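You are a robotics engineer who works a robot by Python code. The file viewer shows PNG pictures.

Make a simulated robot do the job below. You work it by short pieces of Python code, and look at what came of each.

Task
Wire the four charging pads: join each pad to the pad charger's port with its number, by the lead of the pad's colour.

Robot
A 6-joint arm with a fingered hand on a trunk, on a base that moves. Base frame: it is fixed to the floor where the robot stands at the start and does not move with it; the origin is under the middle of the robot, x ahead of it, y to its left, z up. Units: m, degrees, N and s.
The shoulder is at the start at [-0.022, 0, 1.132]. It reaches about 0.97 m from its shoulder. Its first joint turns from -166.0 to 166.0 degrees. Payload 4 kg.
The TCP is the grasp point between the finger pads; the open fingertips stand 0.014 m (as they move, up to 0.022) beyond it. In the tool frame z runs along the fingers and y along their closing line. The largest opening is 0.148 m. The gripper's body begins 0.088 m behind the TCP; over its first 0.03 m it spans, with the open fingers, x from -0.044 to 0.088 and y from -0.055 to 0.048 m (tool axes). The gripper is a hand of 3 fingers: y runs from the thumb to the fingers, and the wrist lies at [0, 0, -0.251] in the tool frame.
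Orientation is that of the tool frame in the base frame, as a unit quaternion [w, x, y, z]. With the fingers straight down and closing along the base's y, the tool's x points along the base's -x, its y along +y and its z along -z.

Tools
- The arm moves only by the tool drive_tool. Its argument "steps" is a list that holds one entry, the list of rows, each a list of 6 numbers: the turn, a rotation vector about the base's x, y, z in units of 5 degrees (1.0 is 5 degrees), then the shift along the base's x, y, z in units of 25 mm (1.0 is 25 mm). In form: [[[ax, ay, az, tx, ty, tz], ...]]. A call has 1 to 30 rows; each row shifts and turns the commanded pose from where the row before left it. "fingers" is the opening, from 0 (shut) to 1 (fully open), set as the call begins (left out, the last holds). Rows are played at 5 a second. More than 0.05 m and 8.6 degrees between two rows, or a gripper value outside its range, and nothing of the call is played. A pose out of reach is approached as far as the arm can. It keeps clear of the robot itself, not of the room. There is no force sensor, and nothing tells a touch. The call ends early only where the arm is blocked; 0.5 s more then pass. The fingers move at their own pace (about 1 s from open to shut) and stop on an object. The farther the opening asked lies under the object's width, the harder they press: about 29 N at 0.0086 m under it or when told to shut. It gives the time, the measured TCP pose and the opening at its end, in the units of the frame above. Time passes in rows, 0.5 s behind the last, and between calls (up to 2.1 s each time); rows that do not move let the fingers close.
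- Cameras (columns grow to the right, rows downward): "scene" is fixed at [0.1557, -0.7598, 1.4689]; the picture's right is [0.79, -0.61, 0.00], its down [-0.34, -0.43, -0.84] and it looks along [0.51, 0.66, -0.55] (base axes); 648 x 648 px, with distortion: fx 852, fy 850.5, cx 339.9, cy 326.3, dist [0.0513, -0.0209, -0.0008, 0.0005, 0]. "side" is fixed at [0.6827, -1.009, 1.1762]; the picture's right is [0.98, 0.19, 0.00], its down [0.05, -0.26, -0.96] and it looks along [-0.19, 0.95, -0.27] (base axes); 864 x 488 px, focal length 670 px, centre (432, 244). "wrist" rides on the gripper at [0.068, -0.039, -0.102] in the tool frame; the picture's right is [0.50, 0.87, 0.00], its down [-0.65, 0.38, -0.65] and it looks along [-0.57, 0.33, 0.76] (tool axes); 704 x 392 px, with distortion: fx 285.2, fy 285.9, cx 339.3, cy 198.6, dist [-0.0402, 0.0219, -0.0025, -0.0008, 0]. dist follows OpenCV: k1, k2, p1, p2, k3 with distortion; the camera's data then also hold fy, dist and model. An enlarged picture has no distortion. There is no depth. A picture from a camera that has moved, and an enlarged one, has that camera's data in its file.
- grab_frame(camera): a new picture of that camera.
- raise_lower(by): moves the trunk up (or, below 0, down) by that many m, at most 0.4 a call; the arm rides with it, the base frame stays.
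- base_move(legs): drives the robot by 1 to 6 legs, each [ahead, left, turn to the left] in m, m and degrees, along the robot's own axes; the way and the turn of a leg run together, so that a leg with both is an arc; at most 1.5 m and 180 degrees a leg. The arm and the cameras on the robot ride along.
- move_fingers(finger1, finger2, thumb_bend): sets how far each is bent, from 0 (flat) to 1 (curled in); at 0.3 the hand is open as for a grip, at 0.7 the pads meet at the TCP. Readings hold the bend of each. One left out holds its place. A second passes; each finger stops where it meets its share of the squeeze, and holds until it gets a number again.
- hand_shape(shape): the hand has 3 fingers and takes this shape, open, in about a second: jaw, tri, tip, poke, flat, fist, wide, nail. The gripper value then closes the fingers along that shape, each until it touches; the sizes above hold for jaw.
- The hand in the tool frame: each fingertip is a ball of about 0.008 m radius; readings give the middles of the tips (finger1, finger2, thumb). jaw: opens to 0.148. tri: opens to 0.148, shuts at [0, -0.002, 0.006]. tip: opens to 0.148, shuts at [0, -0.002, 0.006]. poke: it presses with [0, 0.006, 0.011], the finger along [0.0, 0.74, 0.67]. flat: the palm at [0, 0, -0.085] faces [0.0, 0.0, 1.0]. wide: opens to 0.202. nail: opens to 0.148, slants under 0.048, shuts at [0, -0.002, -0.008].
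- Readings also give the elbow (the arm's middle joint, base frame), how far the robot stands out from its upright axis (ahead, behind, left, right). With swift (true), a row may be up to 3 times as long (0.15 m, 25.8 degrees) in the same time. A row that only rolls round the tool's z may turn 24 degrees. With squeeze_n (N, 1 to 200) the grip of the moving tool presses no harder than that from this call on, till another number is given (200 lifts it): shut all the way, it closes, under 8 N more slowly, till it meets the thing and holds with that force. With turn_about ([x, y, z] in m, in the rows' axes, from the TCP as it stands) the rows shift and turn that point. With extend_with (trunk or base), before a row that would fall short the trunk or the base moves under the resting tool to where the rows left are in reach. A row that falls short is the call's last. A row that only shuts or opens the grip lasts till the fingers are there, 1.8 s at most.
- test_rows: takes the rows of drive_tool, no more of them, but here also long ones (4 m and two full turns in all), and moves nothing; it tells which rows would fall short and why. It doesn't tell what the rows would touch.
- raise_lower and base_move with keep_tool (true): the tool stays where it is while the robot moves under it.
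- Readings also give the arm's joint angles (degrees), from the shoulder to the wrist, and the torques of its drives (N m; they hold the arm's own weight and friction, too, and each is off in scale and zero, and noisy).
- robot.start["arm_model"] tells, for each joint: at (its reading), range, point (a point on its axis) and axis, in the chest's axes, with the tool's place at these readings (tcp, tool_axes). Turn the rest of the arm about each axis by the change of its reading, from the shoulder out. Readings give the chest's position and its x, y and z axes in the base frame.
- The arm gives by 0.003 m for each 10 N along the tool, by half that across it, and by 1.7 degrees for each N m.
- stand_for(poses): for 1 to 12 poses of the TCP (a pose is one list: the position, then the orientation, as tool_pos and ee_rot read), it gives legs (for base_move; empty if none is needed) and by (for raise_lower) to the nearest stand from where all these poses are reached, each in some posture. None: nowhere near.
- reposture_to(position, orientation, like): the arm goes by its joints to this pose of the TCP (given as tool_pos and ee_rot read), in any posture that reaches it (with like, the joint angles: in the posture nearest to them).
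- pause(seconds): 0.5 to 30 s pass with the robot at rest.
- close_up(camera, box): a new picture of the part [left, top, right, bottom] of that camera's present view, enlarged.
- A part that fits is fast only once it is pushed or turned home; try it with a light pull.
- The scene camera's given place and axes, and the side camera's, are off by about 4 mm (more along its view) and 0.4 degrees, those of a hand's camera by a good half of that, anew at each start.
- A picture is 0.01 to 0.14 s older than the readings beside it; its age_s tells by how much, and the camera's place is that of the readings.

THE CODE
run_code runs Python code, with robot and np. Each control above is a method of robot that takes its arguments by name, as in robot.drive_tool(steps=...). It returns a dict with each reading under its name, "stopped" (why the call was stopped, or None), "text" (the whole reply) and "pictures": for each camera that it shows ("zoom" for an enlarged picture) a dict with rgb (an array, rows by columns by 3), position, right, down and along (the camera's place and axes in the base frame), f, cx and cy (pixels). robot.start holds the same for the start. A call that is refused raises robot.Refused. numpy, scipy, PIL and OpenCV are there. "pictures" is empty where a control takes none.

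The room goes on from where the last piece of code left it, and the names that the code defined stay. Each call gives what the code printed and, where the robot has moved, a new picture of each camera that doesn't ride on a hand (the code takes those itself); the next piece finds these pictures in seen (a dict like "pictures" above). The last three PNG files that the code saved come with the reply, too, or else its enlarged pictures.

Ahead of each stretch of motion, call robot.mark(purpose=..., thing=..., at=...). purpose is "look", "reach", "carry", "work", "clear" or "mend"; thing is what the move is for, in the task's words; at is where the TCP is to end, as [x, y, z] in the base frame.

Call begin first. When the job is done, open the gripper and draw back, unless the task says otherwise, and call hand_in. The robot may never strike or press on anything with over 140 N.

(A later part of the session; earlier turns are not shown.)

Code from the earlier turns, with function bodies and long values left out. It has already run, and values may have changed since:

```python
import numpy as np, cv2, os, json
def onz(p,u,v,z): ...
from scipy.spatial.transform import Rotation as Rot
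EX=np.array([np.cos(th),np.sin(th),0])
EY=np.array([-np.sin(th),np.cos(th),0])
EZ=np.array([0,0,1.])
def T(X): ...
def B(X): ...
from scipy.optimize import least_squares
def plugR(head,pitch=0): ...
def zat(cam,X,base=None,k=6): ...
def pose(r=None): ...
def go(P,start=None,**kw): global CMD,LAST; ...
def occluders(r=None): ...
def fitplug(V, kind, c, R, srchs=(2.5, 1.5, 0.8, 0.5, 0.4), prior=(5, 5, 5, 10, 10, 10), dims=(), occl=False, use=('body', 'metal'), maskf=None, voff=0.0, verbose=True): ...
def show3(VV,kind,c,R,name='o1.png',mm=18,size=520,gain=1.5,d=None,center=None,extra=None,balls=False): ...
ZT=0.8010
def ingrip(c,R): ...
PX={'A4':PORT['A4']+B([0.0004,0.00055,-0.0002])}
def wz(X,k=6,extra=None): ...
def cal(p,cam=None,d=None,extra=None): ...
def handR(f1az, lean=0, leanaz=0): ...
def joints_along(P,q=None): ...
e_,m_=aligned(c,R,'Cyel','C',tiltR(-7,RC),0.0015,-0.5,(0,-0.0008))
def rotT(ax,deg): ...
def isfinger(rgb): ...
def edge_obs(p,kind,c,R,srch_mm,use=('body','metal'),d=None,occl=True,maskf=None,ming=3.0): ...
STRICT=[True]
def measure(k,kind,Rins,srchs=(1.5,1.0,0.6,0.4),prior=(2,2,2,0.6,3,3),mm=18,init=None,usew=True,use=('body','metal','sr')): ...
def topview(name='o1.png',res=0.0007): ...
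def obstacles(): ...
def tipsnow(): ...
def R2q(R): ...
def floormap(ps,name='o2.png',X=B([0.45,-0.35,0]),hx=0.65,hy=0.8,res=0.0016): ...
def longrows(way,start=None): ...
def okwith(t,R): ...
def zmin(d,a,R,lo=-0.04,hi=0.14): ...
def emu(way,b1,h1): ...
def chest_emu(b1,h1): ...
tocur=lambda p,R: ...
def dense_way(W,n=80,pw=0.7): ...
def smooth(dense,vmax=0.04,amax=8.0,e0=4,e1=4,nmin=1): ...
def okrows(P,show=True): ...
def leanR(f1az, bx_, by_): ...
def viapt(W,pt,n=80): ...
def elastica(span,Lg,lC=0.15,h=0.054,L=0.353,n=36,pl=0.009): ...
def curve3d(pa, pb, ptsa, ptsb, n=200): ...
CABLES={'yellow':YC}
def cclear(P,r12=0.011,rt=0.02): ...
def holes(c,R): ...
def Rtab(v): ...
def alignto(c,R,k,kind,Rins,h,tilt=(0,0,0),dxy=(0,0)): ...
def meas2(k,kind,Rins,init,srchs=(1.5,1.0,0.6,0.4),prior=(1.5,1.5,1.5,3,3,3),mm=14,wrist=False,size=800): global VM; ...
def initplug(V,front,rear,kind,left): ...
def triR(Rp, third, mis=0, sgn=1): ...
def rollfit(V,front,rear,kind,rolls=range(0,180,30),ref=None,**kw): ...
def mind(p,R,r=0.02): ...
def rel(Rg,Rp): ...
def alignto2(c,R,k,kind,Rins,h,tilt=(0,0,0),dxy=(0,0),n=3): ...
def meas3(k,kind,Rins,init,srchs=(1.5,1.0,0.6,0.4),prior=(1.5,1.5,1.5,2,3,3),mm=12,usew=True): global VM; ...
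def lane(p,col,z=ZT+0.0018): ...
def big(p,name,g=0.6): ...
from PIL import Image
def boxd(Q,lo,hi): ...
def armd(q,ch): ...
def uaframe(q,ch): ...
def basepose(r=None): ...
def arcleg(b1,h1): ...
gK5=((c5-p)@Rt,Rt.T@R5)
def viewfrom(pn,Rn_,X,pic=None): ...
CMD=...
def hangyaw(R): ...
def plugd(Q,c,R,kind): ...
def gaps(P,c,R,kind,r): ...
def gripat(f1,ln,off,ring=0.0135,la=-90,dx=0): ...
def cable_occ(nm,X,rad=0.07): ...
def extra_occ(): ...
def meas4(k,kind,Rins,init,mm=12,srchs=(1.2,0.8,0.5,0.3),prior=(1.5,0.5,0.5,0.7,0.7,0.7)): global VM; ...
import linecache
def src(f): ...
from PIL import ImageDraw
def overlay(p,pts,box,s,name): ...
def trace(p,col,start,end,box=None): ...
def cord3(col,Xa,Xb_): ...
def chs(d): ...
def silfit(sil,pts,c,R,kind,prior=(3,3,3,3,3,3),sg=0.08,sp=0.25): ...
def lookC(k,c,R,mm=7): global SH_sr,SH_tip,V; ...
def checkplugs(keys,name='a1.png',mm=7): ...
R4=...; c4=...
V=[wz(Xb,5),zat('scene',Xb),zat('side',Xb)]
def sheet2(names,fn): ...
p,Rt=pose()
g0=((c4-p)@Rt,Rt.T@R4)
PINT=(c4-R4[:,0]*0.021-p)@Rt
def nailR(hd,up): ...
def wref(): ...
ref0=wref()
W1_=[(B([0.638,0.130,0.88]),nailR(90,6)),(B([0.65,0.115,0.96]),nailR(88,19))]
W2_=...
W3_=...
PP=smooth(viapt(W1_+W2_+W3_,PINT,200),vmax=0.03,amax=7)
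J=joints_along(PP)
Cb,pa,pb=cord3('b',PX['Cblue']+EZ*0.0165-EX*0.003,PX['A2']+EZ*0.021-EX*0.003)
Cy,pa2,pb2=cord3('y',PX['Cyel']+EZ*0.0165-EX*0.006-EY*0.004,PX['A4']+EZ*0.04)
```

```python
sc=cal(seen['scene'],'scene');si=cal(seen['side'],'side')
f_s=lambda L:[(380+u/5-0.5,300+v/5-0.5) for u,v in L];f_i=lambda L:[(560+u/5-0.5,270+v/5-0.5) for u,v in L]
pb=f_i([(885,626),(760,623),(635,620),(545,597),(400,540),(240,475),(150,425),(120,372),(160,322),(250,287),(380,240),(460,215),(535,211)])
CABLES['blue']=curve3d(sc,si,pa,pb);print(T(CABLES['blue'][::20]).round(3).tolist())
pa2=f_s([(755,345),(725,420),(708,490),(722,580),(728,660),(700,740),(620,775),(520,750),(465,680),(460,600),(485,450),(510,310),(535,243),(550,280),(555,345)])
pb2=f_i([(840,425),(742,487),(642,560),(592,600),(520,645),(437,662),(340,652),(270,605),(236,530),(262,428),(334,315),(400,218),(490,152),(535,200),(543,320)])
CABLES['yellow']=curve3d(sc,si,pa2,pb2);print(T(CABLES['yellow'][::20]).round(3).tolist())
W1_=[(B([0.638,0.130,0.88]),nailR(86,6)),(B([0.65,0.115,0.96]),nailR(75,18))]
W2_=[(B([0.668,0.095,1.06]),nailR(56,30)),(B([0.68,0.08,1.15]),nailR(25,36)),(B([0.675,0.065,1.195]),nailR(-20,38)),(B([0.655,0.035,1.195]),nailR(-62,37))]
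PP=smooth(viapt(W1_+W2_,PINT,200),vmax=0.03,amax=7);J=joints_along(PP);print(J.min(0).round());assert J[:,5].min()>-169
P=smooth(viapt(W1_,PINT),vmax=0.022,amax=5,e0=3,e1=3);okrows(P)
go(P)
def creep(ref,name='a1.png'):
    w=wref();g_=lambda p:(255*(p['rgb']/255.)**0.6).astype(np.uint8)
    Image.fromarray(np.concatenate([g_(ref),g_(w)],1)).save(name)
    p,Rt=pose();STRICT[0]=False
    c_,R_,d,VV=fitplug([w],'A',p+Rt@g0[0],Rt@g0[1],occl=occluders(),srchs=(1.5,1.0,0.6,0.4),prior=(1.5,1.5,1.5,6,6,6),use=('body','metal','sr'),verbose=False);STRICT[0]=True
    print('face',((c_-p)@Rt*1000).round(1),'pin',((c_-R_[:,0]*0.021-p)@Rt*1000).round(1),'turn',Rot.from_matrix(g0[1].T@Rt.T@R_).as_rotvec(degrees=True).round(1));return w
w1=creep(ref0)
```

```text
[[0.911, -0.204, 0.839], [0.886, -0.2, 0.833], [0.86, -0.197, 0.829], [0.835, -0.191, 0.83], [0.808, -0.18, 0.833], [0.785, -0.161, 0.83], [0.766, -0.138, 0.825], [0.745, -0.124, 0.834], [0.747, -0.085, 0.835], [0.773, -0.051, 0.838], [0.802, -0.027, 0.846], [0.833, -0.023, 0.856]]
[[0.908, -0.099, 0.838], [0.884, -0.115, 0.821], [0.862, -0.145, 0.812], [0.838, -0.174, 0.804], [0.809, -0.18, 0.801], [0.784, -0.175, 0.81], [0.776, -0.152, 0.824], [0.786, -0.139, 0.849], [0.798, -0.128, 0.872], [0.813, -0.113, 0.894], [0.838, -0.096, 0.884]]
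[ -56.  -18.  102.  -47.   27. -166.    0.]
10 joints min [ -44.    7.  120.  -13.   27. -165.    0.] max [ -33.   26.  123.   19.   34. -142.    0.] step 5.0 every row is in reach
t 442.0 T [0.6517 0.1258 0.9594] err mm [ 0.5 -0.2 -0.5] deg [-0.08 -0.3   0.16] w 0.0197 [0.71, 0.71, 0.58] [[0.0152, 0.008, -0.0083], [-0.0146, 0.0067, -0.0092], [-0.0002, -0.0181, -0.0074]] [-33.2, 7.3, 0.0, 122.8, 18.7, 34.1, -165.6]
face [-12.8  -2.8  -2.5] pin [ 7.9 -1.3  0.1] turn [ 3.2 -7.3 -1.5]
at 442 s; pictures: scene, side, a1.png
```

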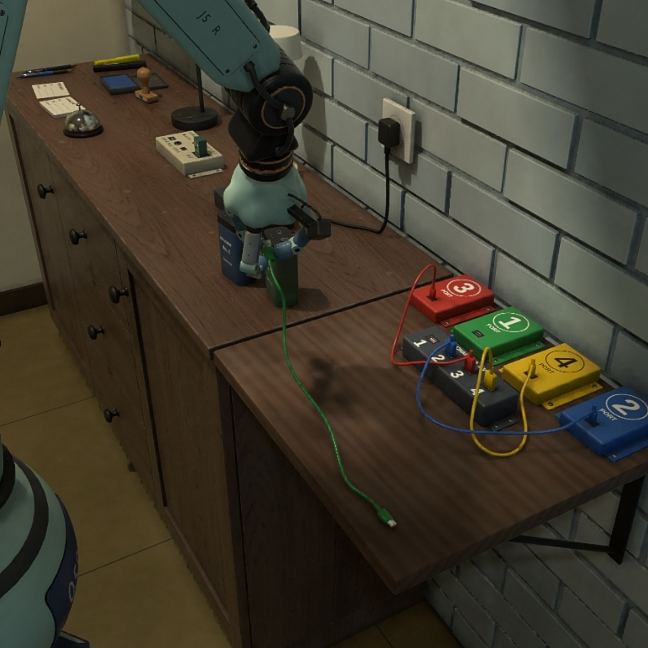

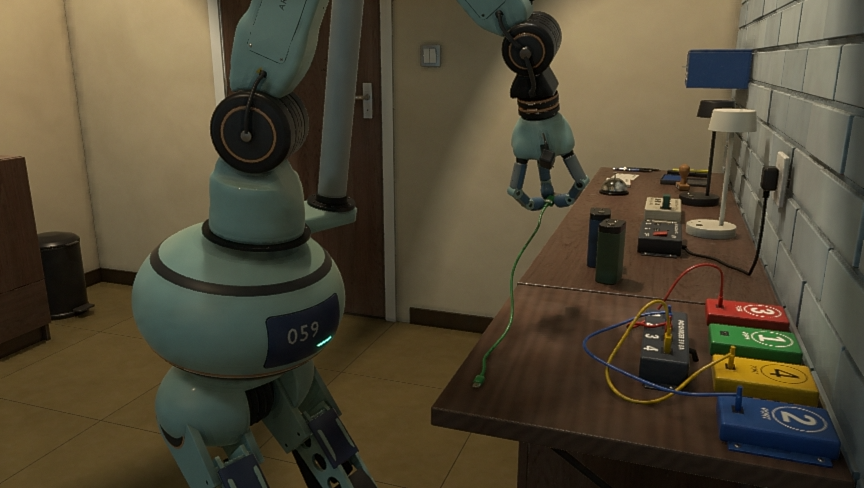

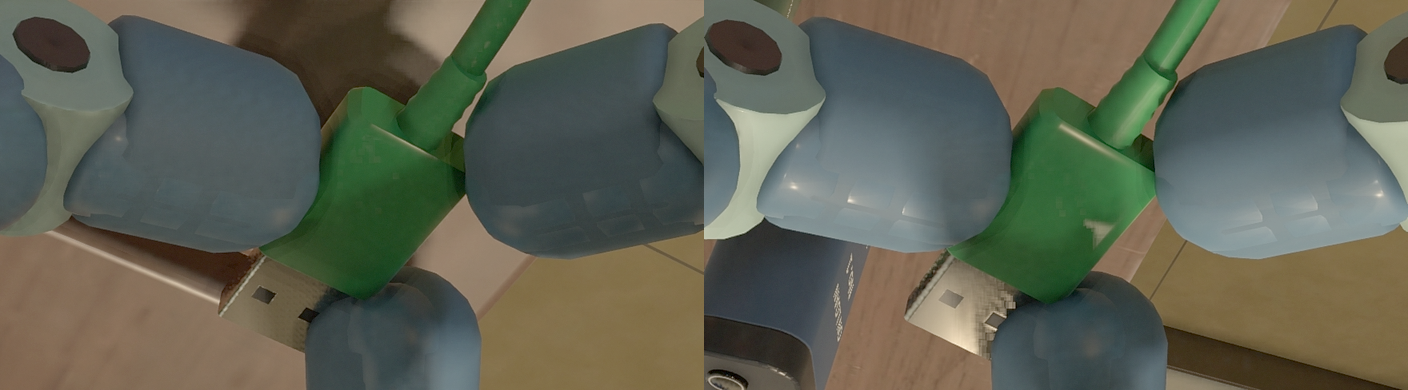

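```python
def flow(a,b):
    # shift of plug parts relative to the fingers between two wrist zooms, in mm
    def rect(p):
        H=np.array([[p['f'],0,p['cx']],[0,p['f'],p['cy']],[0,0,1]]);return H
    print(a['f'],a['cx'],a['cy'],b['f'],b['cx'],b['cy'])
    Hm=rect(a)@np.linalg.inv(rect(b));bw=cv2.warpPerspective(b['rgb'],Hm,(704,392),flags=cv2.INTER_CUBIC)
    def gm(i):
        i=i.astype(float);return (i[...,1]-(i[...,0]+i[...,2])/2)/(i.sum(2)/3+15)
    ga,gb=gm(a['rgb']),gm(bw)
    o=np.stack([np.clip(ga*1.5,0,1),np.clip(gb*1.5,0,1),np.clip(gb*1.5,0,1)],2)
    return (o*255).astype(np.uint8),bw
wa=wref();r=robot.pause(seconds=1.0);LAST=r;wb_=wref();print(r['t'],r['width'],r['fingertips'])
o1,bw1=flow(ref0,wb_);o2,bw2=flow(wa,wb_)
e_=lambda i:cv2.Canny(cv2.GaussianBlur((255*(i/255.)**0.6).astype(np.uint8),(0,0),1.2),18,40)
def ed(a,b):
    return np.stack([e_(a),e_(b),e_(b)],2)
Image.fromarray(np.concatenate([np.concatenate([o1,o2],1),np.concatenate([ed(ref0['rgb'],bw1),ed(wa['rgb'],bw2)],1)],0)).resize((1900,1058)).save('a1.png')
```

```text
443.0 0.0195 [[0.0152, 0.008, -0.0083], [-0.0146, 0.0067, -0.0092], [-0.0002, -0.0181, -0.0074]]
1134.1 387.9 236.9 1134.1 377.3 241.7
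Traceback (most recent call last):
  File "code348", line 13, in <module>
    o1,bw1=flow(ref0,wb_);o2,bw2=flow(wa,wb_)
           ~~~~^^^^^^^^^^
  File "code348", line 10, in flow
    o=np.stack([np.clip(ga*1.5,0,1),np.clip(gb*1.5,0,1),np.clip(gb*1.5,0,1)],2)
ValueError: all input arrays must have the same shape
at 443 s; pictures: scene, side, 2275_zoom.png, 2278_zoom.png
```

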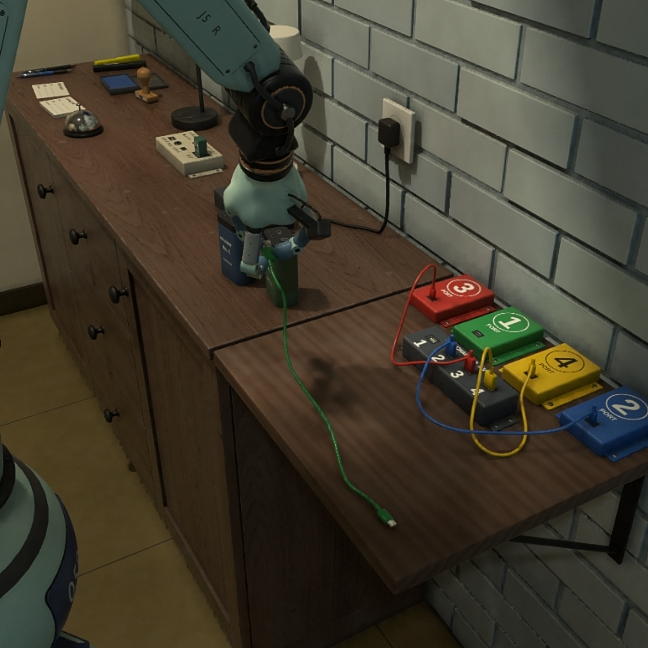

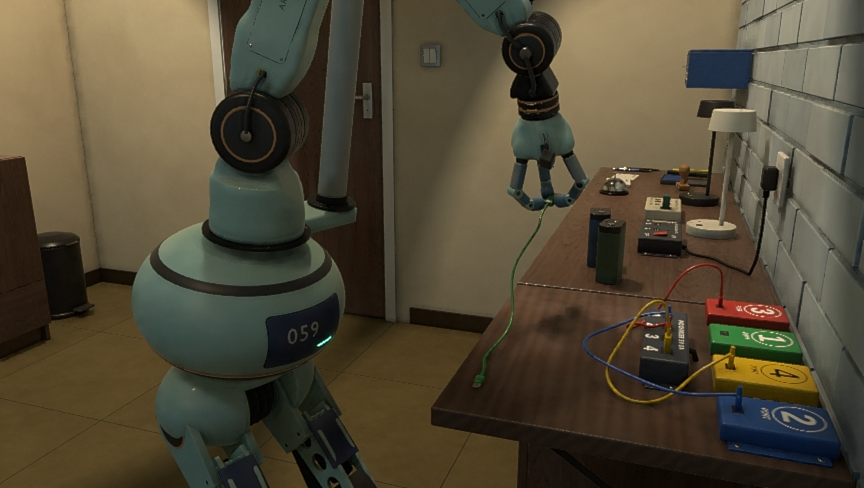

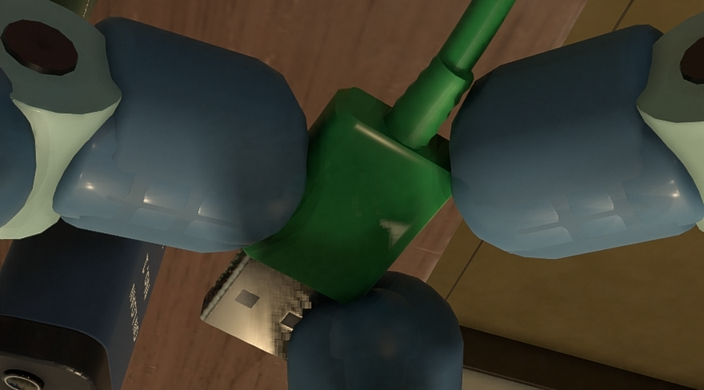

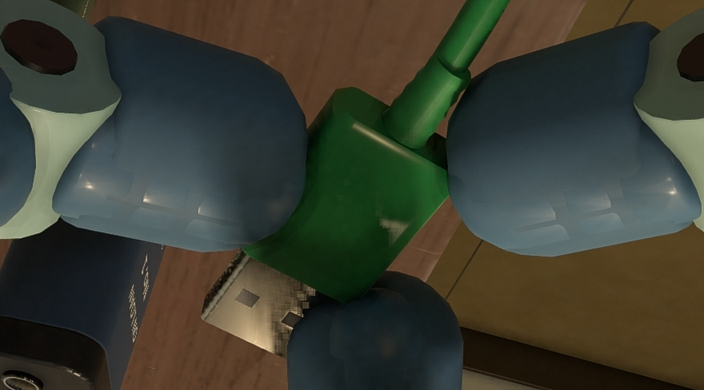

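```python
p,Rt=pose();cN,RN=p+Rt@g0[0],Rt@g0[1]
sc=cal(seen['scene'],'scene');si=cal(seen['side'],'side')
XC=onz(sc,381,511,ZT+0.003);print('C pin',T(XC))
Cg,pa,pb=cord3('g',cN-RN[:,0]*0.029,XC);TG=T(Cg);print(TG[::12].round(3).tolist(),np.linalg.norm(np.diff(Cg[::6],axis=0),axis=1).sum())
overlay(seen['scene'],pa,(220,230,440,540),3,'a2.png');overlay(seen['side'],pb,(440,180,600,400),4,'a3.png')
from scipy.integrate import solve_bvp, solve_ivp
pin=T(cN-RN[:,0]*0.021);hd_=TG[-1,:2]-pin[:2];hd_/=np.linalg.norm(hd_)
XZ=np.c_[(TG[:,:2]-pin[:2])@hd_,TG[:,2]-(ZT+0.0018)]
def shape(B_,H,V0,l,x0):
    # from the touch-down point back up to the plug; forces in metres of cord weight
    f=lambda s,y:[-np.cos(y[2]),np.sin(y[2]),y[3],(H*np.sin(y[2])-(s-V0)*np.cos(y[2]))/B_]
    return solve_ivp(f,(0,l),[x0,0,0,0],t_eval=np.linspace(0,l,120),rtol=1e-7,atol=1e-9).y
def res(x):
    Y=shape(x[0]*1e-4,x[1],x[2],x[3],x[4]);Q=np.r_[Y[:2].T[::-1],np.c_[np.linspace(x[4],0.4,60),np.zeros(60)]]
    from scipy.spatial import cKDTree
    Qd=np.c_[np.interp(np.linspace(0,len(Q)-1,3000),np.arange(len(Q)),Q[:,0]),np.interp(np.linspace(0,len(Q)-1,3000),np.arange(len(Q)),Q[:,1])]
    d=cKDTree(Qd).query(XZ[::4])[0]
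    return np.r_[d/0.002,Y[0,-1]/0.001,(Y[1,-1]-(pin[2]-ZT-0.0018))/0.001,(np.degrees(Y[2,-1])-23)/3]
for x0 in ([3,0.05,0.08,0.29,0.23],[3,0.02,0.07,0.27,0.21],[5,0.05,0.09,0.31,0.25]):
    s=least_squares(res,x0,diff_step=1e-3);print(s.x.round(4),round(s.cost,1))
```

```text
C pin [ 0.6305 -0.1855  0.8026]
[[0.648, 0.105, 0.956], [0.647, 0.084, 0.946], [0.645, 0.067, 0.933], [0.64, 0.051, 0.921], [0.633, 0.041, 0.909], [0.627, 0.028, 0.897], [0.623, 0.015, 0.884], [0.623, 0.001, 0.871], [0.627, -0.015, 0.86], [0.631, -0.028, 0.848], [0.635, -0.045, 0.837], [0.637, -0.06, 0.827], [0.634, -0.079, 0.819], [0.629, -0.095, 0.812], [0.623, -0.114, 0.807], [0.622, -0.135, 0.803], [0.626, -0.156, 0.803], [0.63, -0.177, 0.803]] 0.3400404853393335
[3.2122 0.1166 0.0488 0.3279 0.2825] 209.7
[3.6308 0.1266 0.05   0.3365 0.2901] 132.9
[4.97   0.1463 0.0547 0.3555 0.3068] 35.8
at 443 s; pictures: a2.png, a3.png
```

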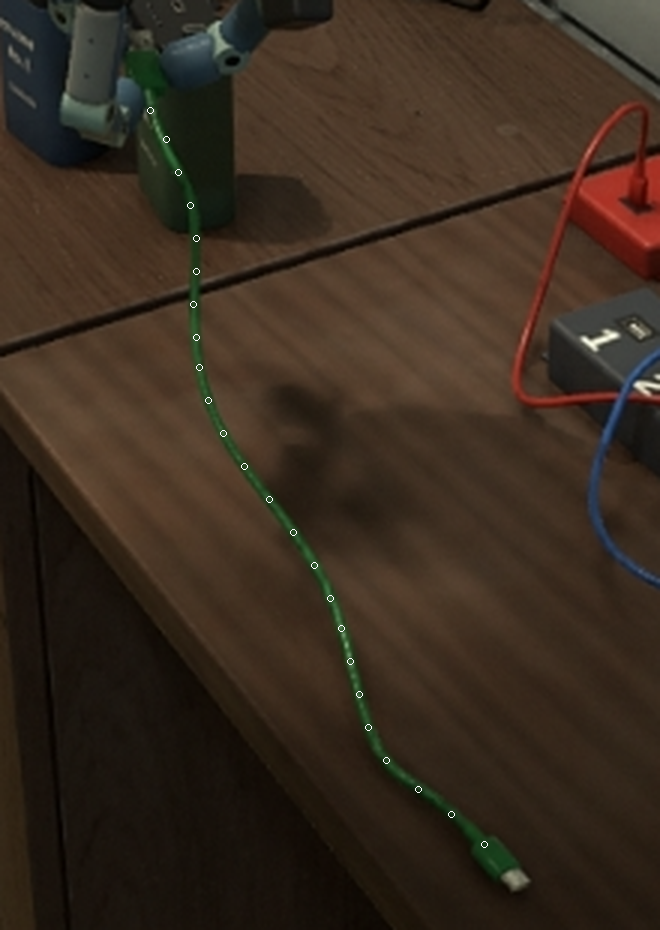

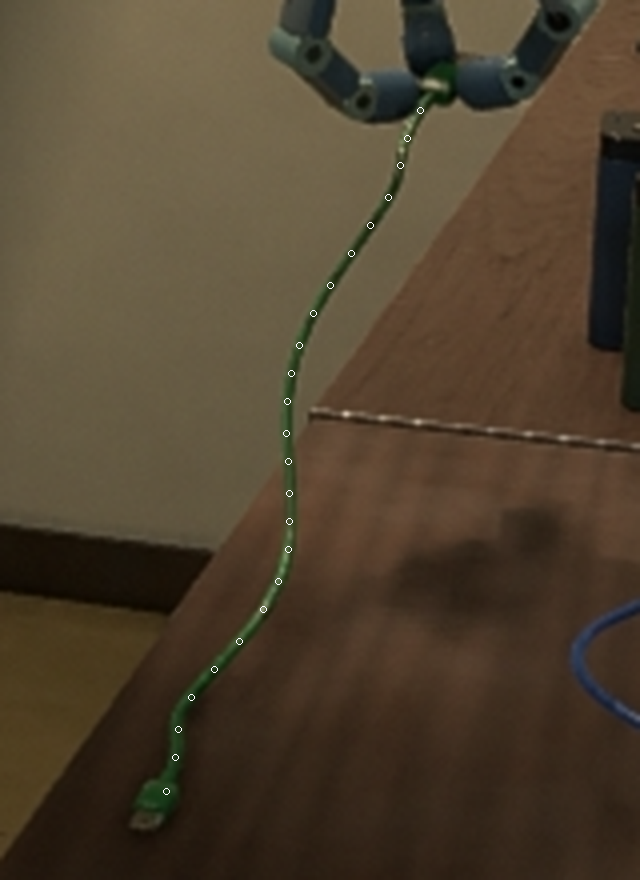

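```python
from scipy.optimize import fsolve
def rod(th,s2,N,mu,B_,Wp,d,Ltot=0.353,full=False):
    # from the hanging plug's pin toward the other end; x toward the other end, th = slope of the cord (up is +)
    def f(s,y,Fx,Fz0): return [np.cos(y[2]),np.sin(y[2]),y[3],(Fx*np.sin(y[2])-(Fz0+s)*np.cos(y[2]))/B_]
    a=solve_ivp(f,(0,s2),[0,0,th,-Wp*d*np.cos(th)/B_],args=(0,Wp),rtol=1e-8,atol=1e-10,t_eval=np.linspace(0,s2,20)).y
    ph=a[2,-1];Fx=N*(np.sin(ph)+mu*np.cos(ph));Fz=Wp+s2-N*(np.cos(ph)-mu*np.sin(ph))
    b=solve_ivp(f,(0,Ltot-s2),a[:,-1],args=(Fx,Fz),rtol=1e-8,atol=1e-10,t_eval=np.linspace(0,Ltot-s2,60)).y
    return a,b,Fx
for B_,Wp in ((3.1e-4,0.16),(4.5e-4,0.22)):
  for mu in (0,0.5,0.9):
    def eq(x):
        a,b,_=rod(x[0],x[1],x[2],mu,B_,Wp,0.013);return [(b[0,-1]-a[0,-1]-0.286)*100,(b[1,-1]-a[1,-1]-0.0367)*100,b[2,-1]+np.pi/2]
    best=None
    for th in (0.8,1.0,1.2):
      for N in (0.2,0.25,0.3,0.35):
        s=least_squares(eq,[th,0.035,N],bounds=([0,0.002,0],[1.6,0.09,2]),max_nfev=60)
        a,b,Fx=rod(*s.x,mu,B_,Wp,0.013)
        if s.cost<1e-6 and (b[1]-a[1,-1]).min()>-0.002: best=s;break
      if best: break
    if best is None: print(B_,mu,'none');continue
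    print(B_,mu,'pitch',np.degrees(best.x[0]).round(),'over',best.x[1].round(4),'pin out/down',a[:2,-1].round(4),'edge slope',np.degrees(a[2,-1]).round(),'H',round(Fx,2),'height at 0.07/0.16/top',np.interp([0.07,0.16],b[0]-a[0,-1],b[1]-a[1,-1]).round(3),(b[1]-a[1,-1]).max().round(3))
```

```text
0.00031 0 none
0.00031 0.5 none
0.00031 0.9 none
0.00045 0 none
0.00045 0.5 none
0.00045 0.9 none
at 443 s; pictures: none, as the robot has not moved
```

```python
from scipy.optimize import minimize
def tether(s2,B_=3.6e-4,Wp=0.18,d=0.013,span=0.286,h0=0.0367,L=0.353,n1=50,n2=8,th0=np.pi/2,sup=()):
    ds=np.r_[np.full(n1,(L-s2)/n1),np.full(n2,s2/n2)];dm=(ds[:-1]+ds[1:])/2;K=3e5;sm=np.cumsum(ds)-ds/2
    def E(th):
        x=np.cumsum(ds*np.cos(th));z=h0+np.cumsum(ds*np.sin(th));gx=np.zeros_like(x);gz=np.zeros_like(z)
        dt=np.diff(th);e=0.5*B_*(dt**2/dm).sum();g=np.zeros_like(th);g[1:]+=B_*dt/dm;g[:-1]-=B_*dt/dm
        if th0 is not None: e+=0.5*B_*(th[0]-th0)**2/(ds[0]/2);g[0]+=B_*(th[0]-th0)/(ds[0]/2)
        wn=np.r_[dm,ds[-1]/2+Wp];e+=(wn*z).sum()+Wp*d*np.sin(th[-1]);gz+=wn;g[-1]+=Wp*d*np.cos(th[-1])
        k=n1-1;e+=0.5*K*((x[k]-span)**2+z[k]**2);gx[k]+=K*(x[k]-span);gz[k]+=K*z[k];R_=(-K*(x[k]-span),-K*z[k])
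        fl=np.zeros(k)
        for xs,zs in sup: fl=np.maximum(fl,zs-np.abs(x[:k]-xs)**2*40)
        pen=np.minimum(z[:k]-fl,0);e+=0.5*300*(pen**2).sum();gz[:k]+=300*pen
        g+=np.cumsum(gx[::-1])[::-1]*(-ds*np.sin(th))+np.cumsum(gz[::-1])[::-1]*(ds*np.cos(th))
        return e*1e3,g*1e3,x,z,R_
    th=np.interp(sm,[0,0.05,0.1,0.3,0.353],[1.5 if th0 else 0,0,-0.35,-0.2,-1.0])
    for K in (1e2,3e3,1e5):
        th=minimize(lambda t:E(t)[:2],th,jac=True,method='BFGS',options=dict(gtol=1e-7,maxiter=3000)).x
    _,_,x,z,R_=E(th);ph=(th[n1-1]+th[n1])/2;t=np.array([np.cos(ph),np.sin(ph)]);nn=np.array([-t[1],t[0]])
    return dict(s2=s2,mu=round(float((t@R_)/(nn@R_)),2),pitch=round(-np.degrees(th[-1])),edge=round(-np.degrees(ph)),out=round(x[-1]-span,4),down=round(-z[-1],4),h=np.interp([0.12,0.213],x[:n1],z[:n1]).round(3),top=z.max().round(3))
for s2 in (0.015,0.02,0.025,0.03,0.035,0.04): print(tether(s2))
print('with the blue cord as a support')
for s2 in (0.02,0.025,0.03,0.035,0.04): print(tether(s2,sup=((0.213,0.025),)))
```

```text
{'s2': 0.015, 'mu': -0.81, 'pitch': 25, 'edge': 16, 'out': np.float64(0.014), 'down': np.float64(0.0054), 'h': array([0.027, 0.001]), 'top': np.float64(0.08)}
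{'s2': 0.02, 'mu': -0.78, 'pitch': 31, 'edge': 18, 'out': np.float64(0.0179), 'down': np.float64(0.0088), 'h': array([0.025, 0.001]), 'top': np.float64(0.076)}
{'s2': 0.025, 'mu': -0.7, 'pitch': 36, 'edge': 21, 'out': np.float64(0.0214), 'down': np.float64(0.0127), 'h': array([0.024, 0.001]), 'top': np.float64(0.073)}
{'s2': 0.03, 'mu': -0.66, 'pitch': 43, 'edge': 25, 'out': np.float64(0.024), 'down': np.float64(0.0177), 'h': array([0.027, 0.004]), 'top': np.float64(0.071)}
{'s2': 0.035, 'mu': -0.73, 'pitch': 53, 'edge': 33, 'out': np.float64(0.0241), 'down': np.float64(0.0251), 'h': array([0.039, 0.015]), 'top': np.float64(0.071)}
{'s2': 0.04, 'mu': -0.44, 'pitch': 58, 'edge': 36, 'out': np.float64(0.0256), 'down': np.float64(0.0304), 'h': array([0.04 , 0.018]), 'top': np.float64(0.067)}
with the blue cord as a support
{'s2': 0.02, 'mu': -1.46, 'pitch': 47, 'edge': 37, 'out': np.float64(0.0146), 'down': np.float64(0.0137), 'h': array([0.057, 0.025]), 'top': np.float64(0.086)}
{'s2': 0.025, 'mu': -1.36, 'pitch': 51, 'edge': 38, 'out': np.float64(0.0173), 'down': np.float64(0.018), 'h': array([0.054, 0.025]), 'top': np.float64(0.082)}
{'s2': 0.03, 'mu': -1.18, 'pitch': 55, 'edge': 40, 'out': np.float64(0.0195), 'down': np.float64(0.0227), 'h': array([0.051, 0.025]), 'top': np.float64(0.077)}
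{'s2': 0.035, 'mu': -0.87, 'pitch': 58, 'edge': 40, 'out': np.float64(0.0216), 'down': np.float64(0.0273), 'h': array([0.048, 0.025]), 'top': np.float64(0.073)}
{'s2': 0.04, 'mu': -0.44, 'pitch': 61, 'edge': 40, 'out': np.float64(0.0237), 'down': np.float64(0.032), 'h': array([0.046, 0.025]), 'top': np.float64(0.068)}
at 443 s; pictures: none, as the robot has not moved
```

```python
for s2 in (0.045,0.048,0.051,0.054): print(tether(s2))
print('with the blue cord as a support')
for s2 in (0.045,0.048,0.051): print(tether(s2,sup=((0.213,0.025),)))
print('front edge')
for s2 in (0.008,0.012,0.016,0.02): print(tether(s2,span=0.323))
```

```text
{'s2': 0.045, 'mu': 0.04, 'pitch': 60, 'edge': 35, 'out': np.float64(0.0278), 'down': np.float64(0.0349), 'h': array([0.038, 0.018]), 'top': np.float64(0.062)}
{'s2': 0.048, 'mu': 0.41, 'pitch': 61, 'edge': 33, 'out': np.float64(0.0295), 'down': np.float64(0.0372), 'h': array([0.037, 0.018]), 'top': np.float64(0.059)}
{'s2': 0.051, 'mu': 0.85, 'pitch': 62, 'edge': 31, 'out': np.float64(0.0314), 'down': np.float64(0.0394), 'h': array([0.035, 0.017]), 'top': np.float64(0.056)}
{'s2': 0.054, 'mu': 1.42, 'pitch': 63, 'edge': 29, 'out': np.float64(0.0335), 'down': np.float64(0.0413), 'h': array([0.032, 0.015]), 'top': np.float64(0.052)}
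with the blue cord as a support
{'s2': 0.045, 'mu': 0.12, 'pitch': 63, 'edge': 39, 'out': np.float64(0.0259), 'down': np.float64(0.0364), 'h': array([0.043, 0.025]), 'top': np.float64(0.062)}
{'s2': 0.048, 'mu': 0.61, 'pitch': 64, 'edge': 38, 'out': np.float64(0.0274), 'down': np.float64(0.0389), 'h': array([0.041, 0.025]), 'top': np.float64(0.059)}
{'s2': 0.051, 'mu': 1.2, 'pitch': 65, 'edge': 36, 'out': np.float64(0.0291), 'down': np.float64(0.0412), 'h': array([0.039, 0.025]), 'top': np.float64(0.055)}
front edge
{'s2': 0.008, 'mu': 0.58, 'pitch': 14, 'edge': 10, 'out': np.float64(0.0078), 'down': np.float64(0.0018), 'h': array([0.029, 0.004]), 'top': np.float64(0.06)}
{'s2': 0.012, 'mu': 0.94, 'pitch': 22, 'edge': 15, 'out': np.float64(0.0113), 'down': np.float64(0.004), 'h': array([0.032, 0.011]), 'top': np.float64(0.058)}
{'s2': 0.016, 'mu': 1.72, 'pitch': 27, 'edge': 17, 'out': np.float64(0.0147), 'down': np.float64(0.0063), 'h': array([0.033, 0.015]), 'top': np.float64(0.054)}
{'s2': 0.02, 'mu': 3.19, 'pitch': 29, 'edge': 17, 'out': np.float64(0.0181), 'down': np.float64(0.0083), 'h': array([0.031, 0.016]), 'top': np.float64(0.049)}
at 443 s; pictures: none, as the robot has not moved
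```

```python
W=[(B([0.654,0.128,0.89]),nailR(80,18)),(B([0.657,0.140,0.835]),nailR(85,13)),(B([0.658,0.143,0.8065]),nailR(86,3))]
P=smooth(viapt(W,PINT),vmax=0.036,amax=7,e0=1,e1=3);okrows(P);assert joints_along(P)[:,5].min()>-170
robot.mark(purpose='mend',thing='green lead: set the slipping large plug back down',at=list(map(float,P[-1][0])))
r=go(P)
p,Rt=pose();cN=p+Rt@g0[0];V=[wref(),zat('scene',cN),zat('side',cN)]
show3(V,'A',cN,Rt@g0[1],mm=32,size=620,gain=1.9,name='a1.png',center=cN-EY*0.012)
```

```text
8 joints min [ -42.    9.  116.   -9.   22. -178.    0.] max [ -33.   31.  123.   26.   33. -145.    0.] step 13.0 would fall short: row 3 (row 3: joint 6 at its end (1 is at the shoulder); short by 0.011 m and 2.0 degrees; a
Traceback (most recent call last):
  File "code353", line 2, in <module>
    P=smooth(viapt(W,PINT),vmax=0.036,amax=7,e0=1,e1=3);okrows(P);assert joints_along(P)[:,5].min()>-170
                                                        ~~~~~~^^^
  File "code170", line 18, in okrows
    assert 'every row' in txt,txt
           ^^^^^^^^^^^^^^^^^^
AssertionError: would fall short: row 3 (row 3: joint 6 at its end (1 is at the shoulder); short by 0.011 m and 2.0 degrees; another posture of the arm reaches the last pose; with extend_with the robot looks for a place from which the rows are in reach)
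fingertips at the last pose, as now bent (base frame): [[0.661, 0.043, 0.811], [0.668, 0.072, 0.813], [0.689, 0.052, 0.811]]
at 443 s; pictures: scene, side
```

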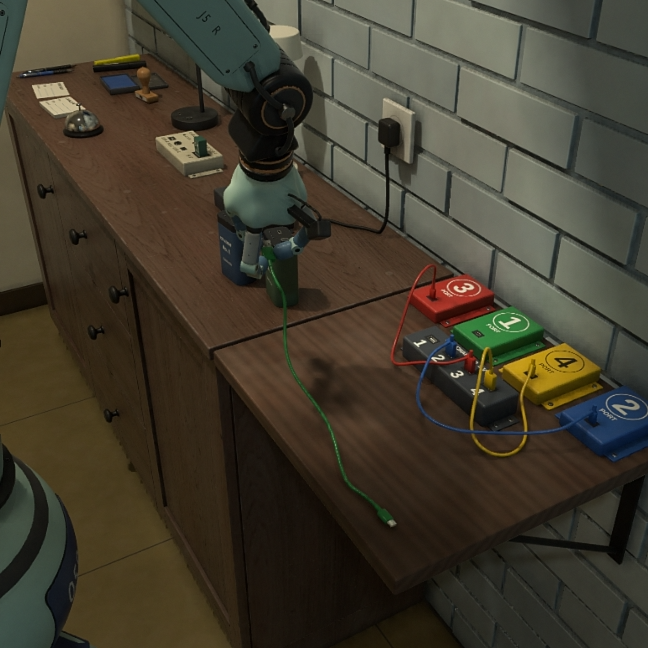

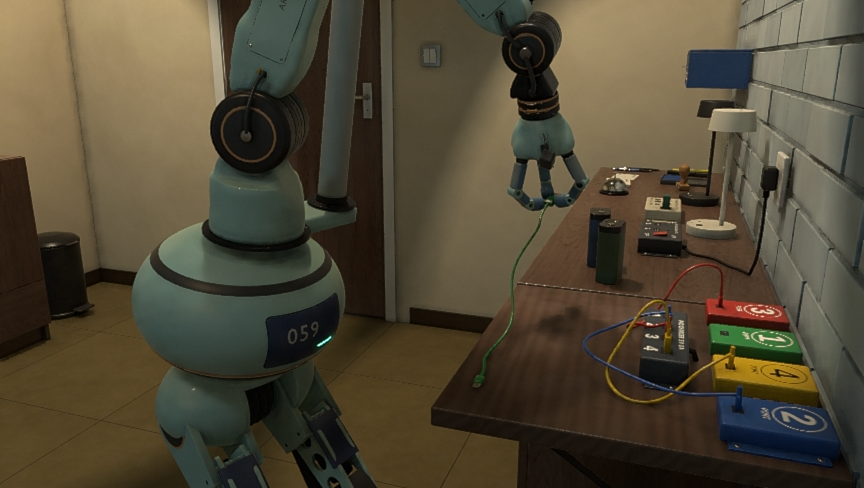

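```python
W=[(B([0.654,0.128,0.89]),nailR(75,16)),(B([0.657,0.140,0.835]),nailR(78,10)),(B([0.658,0.143,0.8065]),nailR(82,2))]
P=smooth(viapt(W,PINT),vmax=0.036,amax=7,e0=1,e1=3);okrows(P);assert joints_along(P)[:,5].min()>-170
robot.mark(purpose='mend',thing='green lead: set the slipping large plug back down',at=list(map(float,P[-1][0])))
r=go(P)
p,Rt=pose();cN=p+Rt@g0[0];V=[wref(),zat('scene',cN),zat('side',cN)]
show3(V,'A',cN,Rt@g0[1],mm=32,size=620,gain=1.9,name='a1.png',center=cN-EY*0.012)
```

```text
7 joints min [ -42.   10.  115.  -11.   22. -166.    0.] max [ -34.   32.  123.   20.   32. -138.    0.] step 11.0 every row is in reach
t 445.0 T [0.6575 0.153  0.8032] err mm [-0.3 -0.6 -0.2] deg [-0.2  -0.21  0.15] w 0.0195 [0.71, 0.71, 0.58] [[0.0148, 0.0078, -0.0084], [-0.0149, 0.0079, -0.0081], [-0.0002, -0.0181, -0.0074]] [-42.4, 31.6, 0.0, 115.4, -11.8, 25.2, -137.6]
at 445 s; pictures: scene, side, a1.png
```

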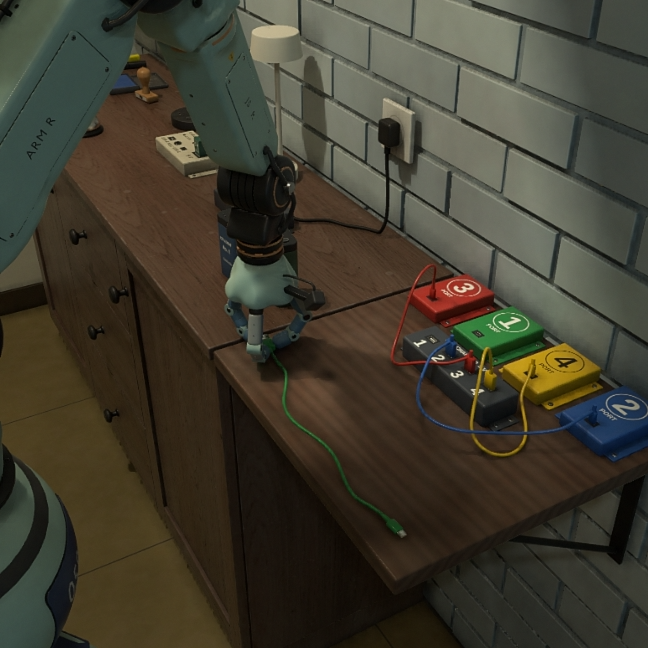

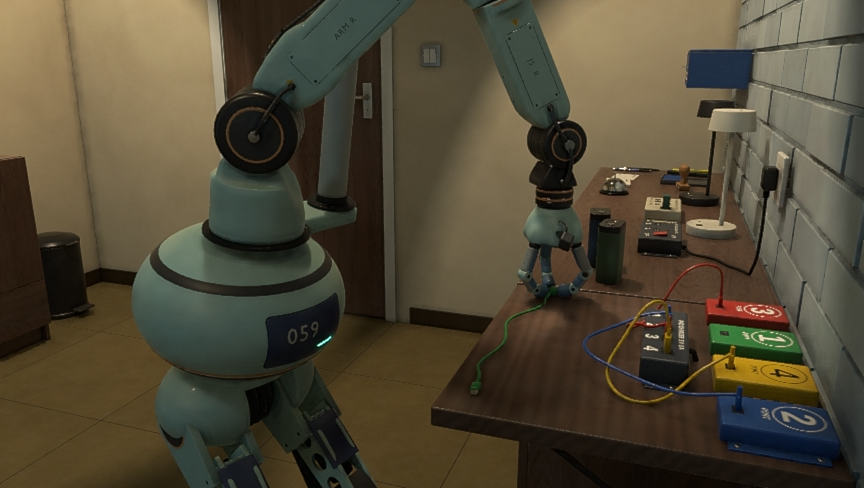

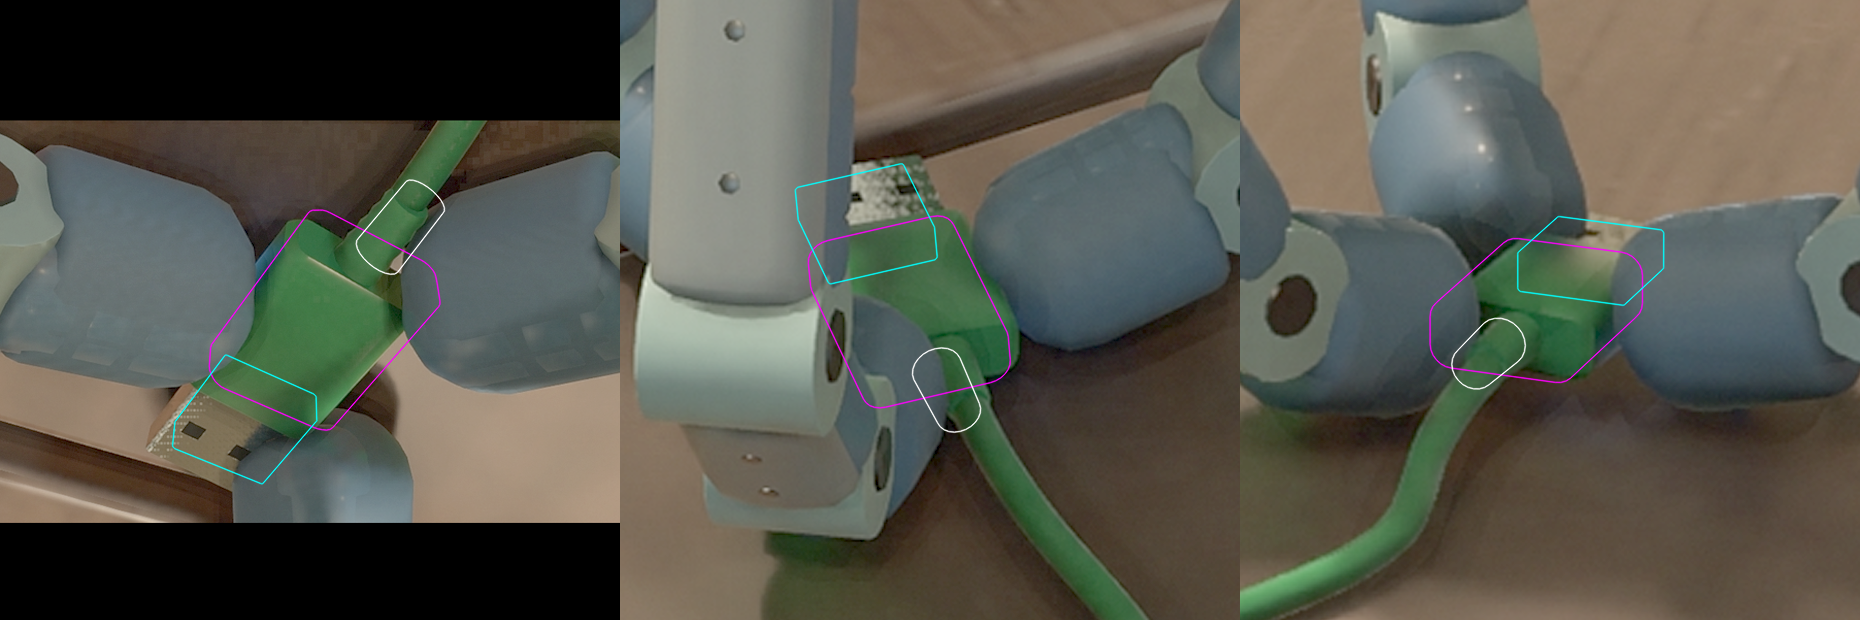

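```python
sc=cal(seen['scene'],'scene')
X1=onz(sc,400,531,ZT+0.0031);X2=onz(sc,389,521,ZT+0.0031);hdK=np.degrees(np.arctan2(*T(X1-X2)[[1,0]]));print(T(X1),T(X2),hdK)
VK=[zat('scene',X1),zat('side',X1)]
STRICT[0]=False
cK,RK,d,VV=fitplug(VK,'C',X1,plugR(hdK),srchs=(3,2.5,1.5,0.8,0.5),prior=(5,5,1,3,3,20),use=('body','metal','sr'),voff=1.0);STRICT[0]=True
show3(VV,'C',cK,RK,mm=24,size=700,gain=1.9,name='a1.png',center=cK-RK[:,0]*0.008)
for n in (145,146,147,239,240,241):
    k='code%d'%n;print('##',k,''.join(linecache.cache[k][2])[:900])
print(gK5)
```

```text
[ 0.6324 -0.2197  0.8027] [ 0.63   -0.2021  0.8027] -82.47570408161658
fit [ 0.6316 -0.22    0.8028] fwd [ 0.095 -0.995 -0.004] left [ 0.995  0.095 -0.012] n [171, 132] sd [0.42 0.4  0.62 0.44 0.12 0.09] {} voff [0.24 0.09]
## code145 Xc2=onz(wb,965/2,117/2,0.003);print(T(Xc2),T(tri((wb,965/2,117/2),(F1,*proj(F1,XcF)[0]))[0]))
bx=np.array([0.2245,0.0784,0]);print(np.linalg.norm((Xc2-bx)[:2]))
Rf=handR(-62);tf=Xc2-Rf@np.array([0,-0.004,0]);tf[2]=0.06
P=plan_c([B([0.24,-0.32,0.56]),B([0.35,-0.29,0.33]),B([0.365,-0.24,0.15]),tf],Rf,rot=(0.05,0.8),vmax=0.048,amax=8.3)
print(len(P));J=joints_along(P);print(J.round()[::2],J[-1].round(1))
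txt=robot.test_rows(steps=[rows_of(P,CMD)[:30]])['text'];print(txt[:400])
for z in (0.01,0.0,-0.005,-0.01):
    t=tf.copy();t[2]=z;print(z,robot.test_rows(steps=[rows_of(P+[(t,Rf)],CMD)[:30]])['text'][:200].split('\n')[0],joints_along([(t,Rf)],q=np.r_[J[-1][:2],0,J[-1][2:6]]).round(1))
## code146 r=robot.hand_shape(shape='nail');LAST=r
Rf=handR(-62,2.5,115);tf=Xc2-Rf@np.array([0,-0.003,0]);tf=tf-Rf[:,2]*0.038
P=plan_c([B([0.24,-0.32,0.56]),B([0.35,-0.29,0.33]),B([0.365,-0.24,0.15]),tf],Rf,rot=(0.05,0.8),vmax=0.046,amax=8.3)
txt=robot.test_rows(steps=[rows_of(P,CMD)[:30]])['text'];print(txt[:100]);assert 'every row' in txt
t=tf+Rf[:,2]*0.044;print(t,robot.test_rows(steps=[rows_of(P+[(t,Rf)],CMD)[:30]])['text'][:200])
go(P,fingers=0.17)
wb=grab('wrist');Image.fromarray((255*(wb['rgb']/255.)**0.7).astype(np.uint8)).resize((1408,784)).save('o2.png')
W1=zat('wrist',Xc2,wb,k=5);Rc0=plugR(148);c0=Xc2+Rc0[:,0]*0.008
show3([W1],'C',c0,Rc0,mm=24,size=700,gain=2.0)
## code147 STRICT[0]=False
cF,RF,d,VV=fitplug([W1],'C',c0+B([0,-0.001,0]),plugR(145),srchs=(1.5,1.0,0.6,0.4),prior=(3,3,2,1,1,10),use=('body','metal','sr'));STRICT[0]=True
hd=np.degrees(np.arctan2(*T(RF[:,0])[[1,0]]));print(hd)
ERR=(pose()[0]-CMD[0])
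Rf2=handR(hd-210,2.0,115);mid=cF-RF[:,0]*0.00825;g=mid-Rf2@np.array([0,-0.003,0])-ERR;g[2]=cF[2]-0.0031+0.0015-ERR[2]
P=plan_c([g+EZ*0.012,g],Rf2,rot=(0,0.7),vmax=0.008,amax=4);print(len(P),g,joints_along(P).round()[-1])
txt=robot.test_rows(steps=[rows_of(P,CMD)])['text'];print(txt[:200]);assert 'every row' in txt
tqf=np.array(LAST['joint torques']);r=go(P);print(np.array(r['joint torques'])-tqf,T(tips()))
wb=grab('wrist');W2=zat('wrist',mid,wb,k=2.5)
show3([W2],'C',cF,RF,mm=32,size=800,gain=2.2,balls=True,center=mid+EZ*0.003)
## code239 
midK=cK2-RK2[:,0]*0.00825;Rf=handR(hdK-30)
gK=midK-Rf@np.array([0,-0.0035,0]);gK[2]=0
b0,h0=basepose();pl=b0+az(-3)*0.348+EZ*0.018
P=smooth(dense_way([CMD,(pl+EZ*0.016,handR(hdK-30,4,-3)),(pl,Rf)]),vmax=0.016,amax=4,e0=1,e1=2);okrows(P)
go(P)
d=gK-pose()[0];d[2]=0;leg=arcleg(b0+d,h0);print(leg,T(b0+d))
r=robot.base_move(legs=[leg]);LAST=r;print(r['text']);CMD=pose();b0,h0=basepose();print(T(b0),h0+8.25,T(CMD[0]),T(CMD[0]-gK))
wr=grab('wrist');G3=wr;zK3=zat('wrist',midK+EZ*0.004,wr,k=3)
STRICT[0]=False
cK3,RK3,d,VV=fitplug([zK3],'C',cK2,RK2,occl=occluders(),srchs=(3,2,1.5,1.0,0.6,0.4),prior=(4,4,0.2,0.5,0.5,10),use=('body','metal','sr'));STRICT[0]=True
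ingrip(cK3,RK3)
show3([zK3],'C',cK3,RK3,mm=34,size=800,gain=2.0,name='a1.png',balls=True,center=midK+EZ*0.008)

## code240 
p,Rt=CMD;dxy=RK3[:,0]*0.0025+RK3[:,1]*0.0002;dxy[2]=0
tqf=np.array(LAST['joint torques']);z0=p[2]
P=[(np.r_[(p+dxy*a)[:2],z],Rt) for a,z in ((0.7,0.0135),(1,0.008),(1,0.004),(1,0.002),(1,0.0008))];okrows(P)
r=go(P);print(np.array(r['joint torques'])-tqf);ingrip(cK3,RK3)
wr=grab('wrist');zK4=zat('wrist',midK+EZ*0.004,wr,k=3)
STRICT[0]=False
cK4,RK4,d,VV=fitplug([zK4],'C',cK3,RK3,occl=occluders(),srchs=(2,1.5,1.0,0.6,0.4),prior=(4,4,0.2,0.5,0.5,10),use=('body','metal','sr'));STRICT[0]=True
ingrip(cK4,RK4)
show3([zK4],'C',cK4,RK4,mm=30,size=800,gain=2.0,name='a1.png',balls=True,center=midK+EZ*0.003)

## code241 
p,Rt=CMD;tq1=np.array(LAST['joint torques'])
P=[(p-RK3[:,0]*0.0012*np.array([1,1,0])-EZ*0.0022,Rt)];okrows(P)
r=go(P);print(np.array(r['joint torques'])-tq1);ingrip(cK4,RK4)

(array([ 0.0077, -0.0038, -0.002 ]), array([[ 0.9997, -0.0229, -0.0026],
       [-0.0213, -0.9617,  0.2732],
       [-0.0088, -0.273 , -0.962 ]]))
at 445 s; pictures: a1.png
```

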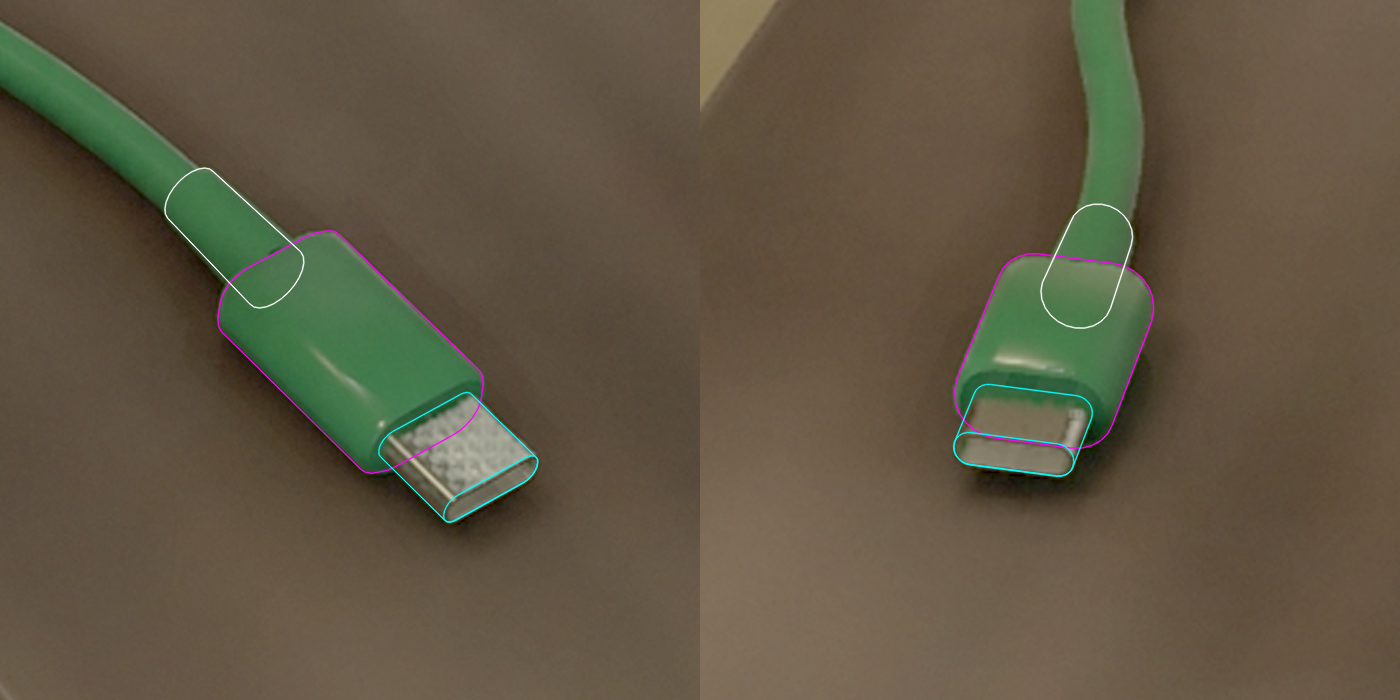

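```python
p,Rt=CMD
hdK=np.degrees(np.arctan2(*T(RK[:,0])[[1,0]]));midK=cK-RK[:,0]*0.00825;Rk=handR(hdK+150)
gK=midK-Rk@np.array([0,-0.003,0])-np.array([0,-0.0004,0]);gK[2]=ZT
W=[CMD,(p+B([-0.001,-0.002,0.025]),handR(229)),(B([0.65,0.08,0.87]),handR(195)),(B([0.64,-0.08,0.88]),handR(125)),(gK+B([0,0.022,0.058]),handR(hdK+158)),(gK+EZ*0.019,Rk)]
P=smooth(dense_way(W,140),vmax=0.03,amax=8.5,e0=2,e1=3);okrows(P);cclear(P,0.024,0.024)
robot.mark(purpose='clear',thing='green lead: let go of the large plug',at=list(map(float,p+EZ*0.03)))
go([CMD]*2,fingers=0.21)
robot.mark(purpose='reach',thing='green lead: small plug',at=list(map(float,gK)))
go(P[:9]);go(P[9:],fingers=0.17)
tn=tipsnow();print(((tn-pose()[0])@pose()[1]*1000).round(1))
V=[wz(midK,3),zat('scene',midK),zat('side',midK)]
STRICT[0]=False
cK2,RK2,d,VV=fitplug(V,'C',cK,RK,occl=occluders(),srchs=(3,2,1.5,1.0,0.6,0.4),prior=(3,3,1.0,2,2,8),use=('body','metal','sr'),voff=1.5);ingrip(cK2,RK2);STRICT[0]=True
show3(VV,'C',cK2,RK2,mm=36,size=620,gain=1.9,name='a1.png',balls=True,center=midK+EZ*0.012)
```

```text
24 joints min [ -44.   14.  115.  -13.   25. -136.    0.] max [  6.  31. 125.   2.  34. -31.   0.] step 7.0 every row is in reach
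cords: {'yellow': (np.float64(107.1), 'f2prox', 15), 'red': (np.float64(123.5), 'thprox', 0), 'blue': (np.float64(80.1), 'f2tip', 14)}
t 446.2 T [0.6574 0.153  0.8033] err mm [-0.4 -0.6 -0.1] deg [-0.2  -0.2  -0.01] w 0.0306 [0.67, 0.67, 0.55] [[0.02, 0.0109, -0.0078], [-0.021, 0.0112, -0.0083], [-0.0005, -0.0245, -0.0081]] [-42.4, 31.5, 0.0, 115.5, -11.7, 25.2, -137.6]
t 448.4 T [0.645  0.0249 0.8752] err mm [-1.3  0.2 -0. ] deg [ 0.16 -0.1   0.  ] w 0.0311 [0.67, 0.67, 0.55] [[0.02, 0.0109, -0.0078], [-0.0196, 0.0123, -0.008], [-0.0005, -0.0245, -0.0081]] [-27.7, 16.4, 0.0, 124.3, -7.7, 30.5, -95.4]
t 451.8 T [ 0.634  -0.2129  0.8184] err mm [ 0.2 -1.8 -0.2] deg [ 0.11 -0.23 -0.03] w 0.0245 [0.69, 0.69, 0.57] [[0.0177, 0.0098, -0.0077], [-0.0169, 0.0098, -0.0081], [0.0001, -0.0202, -0.0076]] [6.0, 25.0, 0.0, 120.5, 2.6, 24.9, -31.8]
[[ 19.2   9.2  -8.5]
 [-15.8   9.9  -8.6]
 [  0.7 -19.9  -8.7]]
fit [ 0.6332 -0.2174  0.8039] fwd [ 0.091 -0.996  0.005] left [ 0.996  0.091 -0.014] n [178, 111, 79] sd [0.1  0.06 0.16 0.33 0.12 0.08] {} voff [ 0.17  3.15 -2.09  2.06]
balls in plug frame (fwd,left,up) mm [[-22.0, 10.6, 22.5], [12.6, 10.7, 22.7], [-4.3, -19.3, 21.8]] tool z in plug [-0.006  0.018 -1.   ] tool x [-1.    -0.003  0.006]
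at 452 s; pictures: scene, side, a1.png
```

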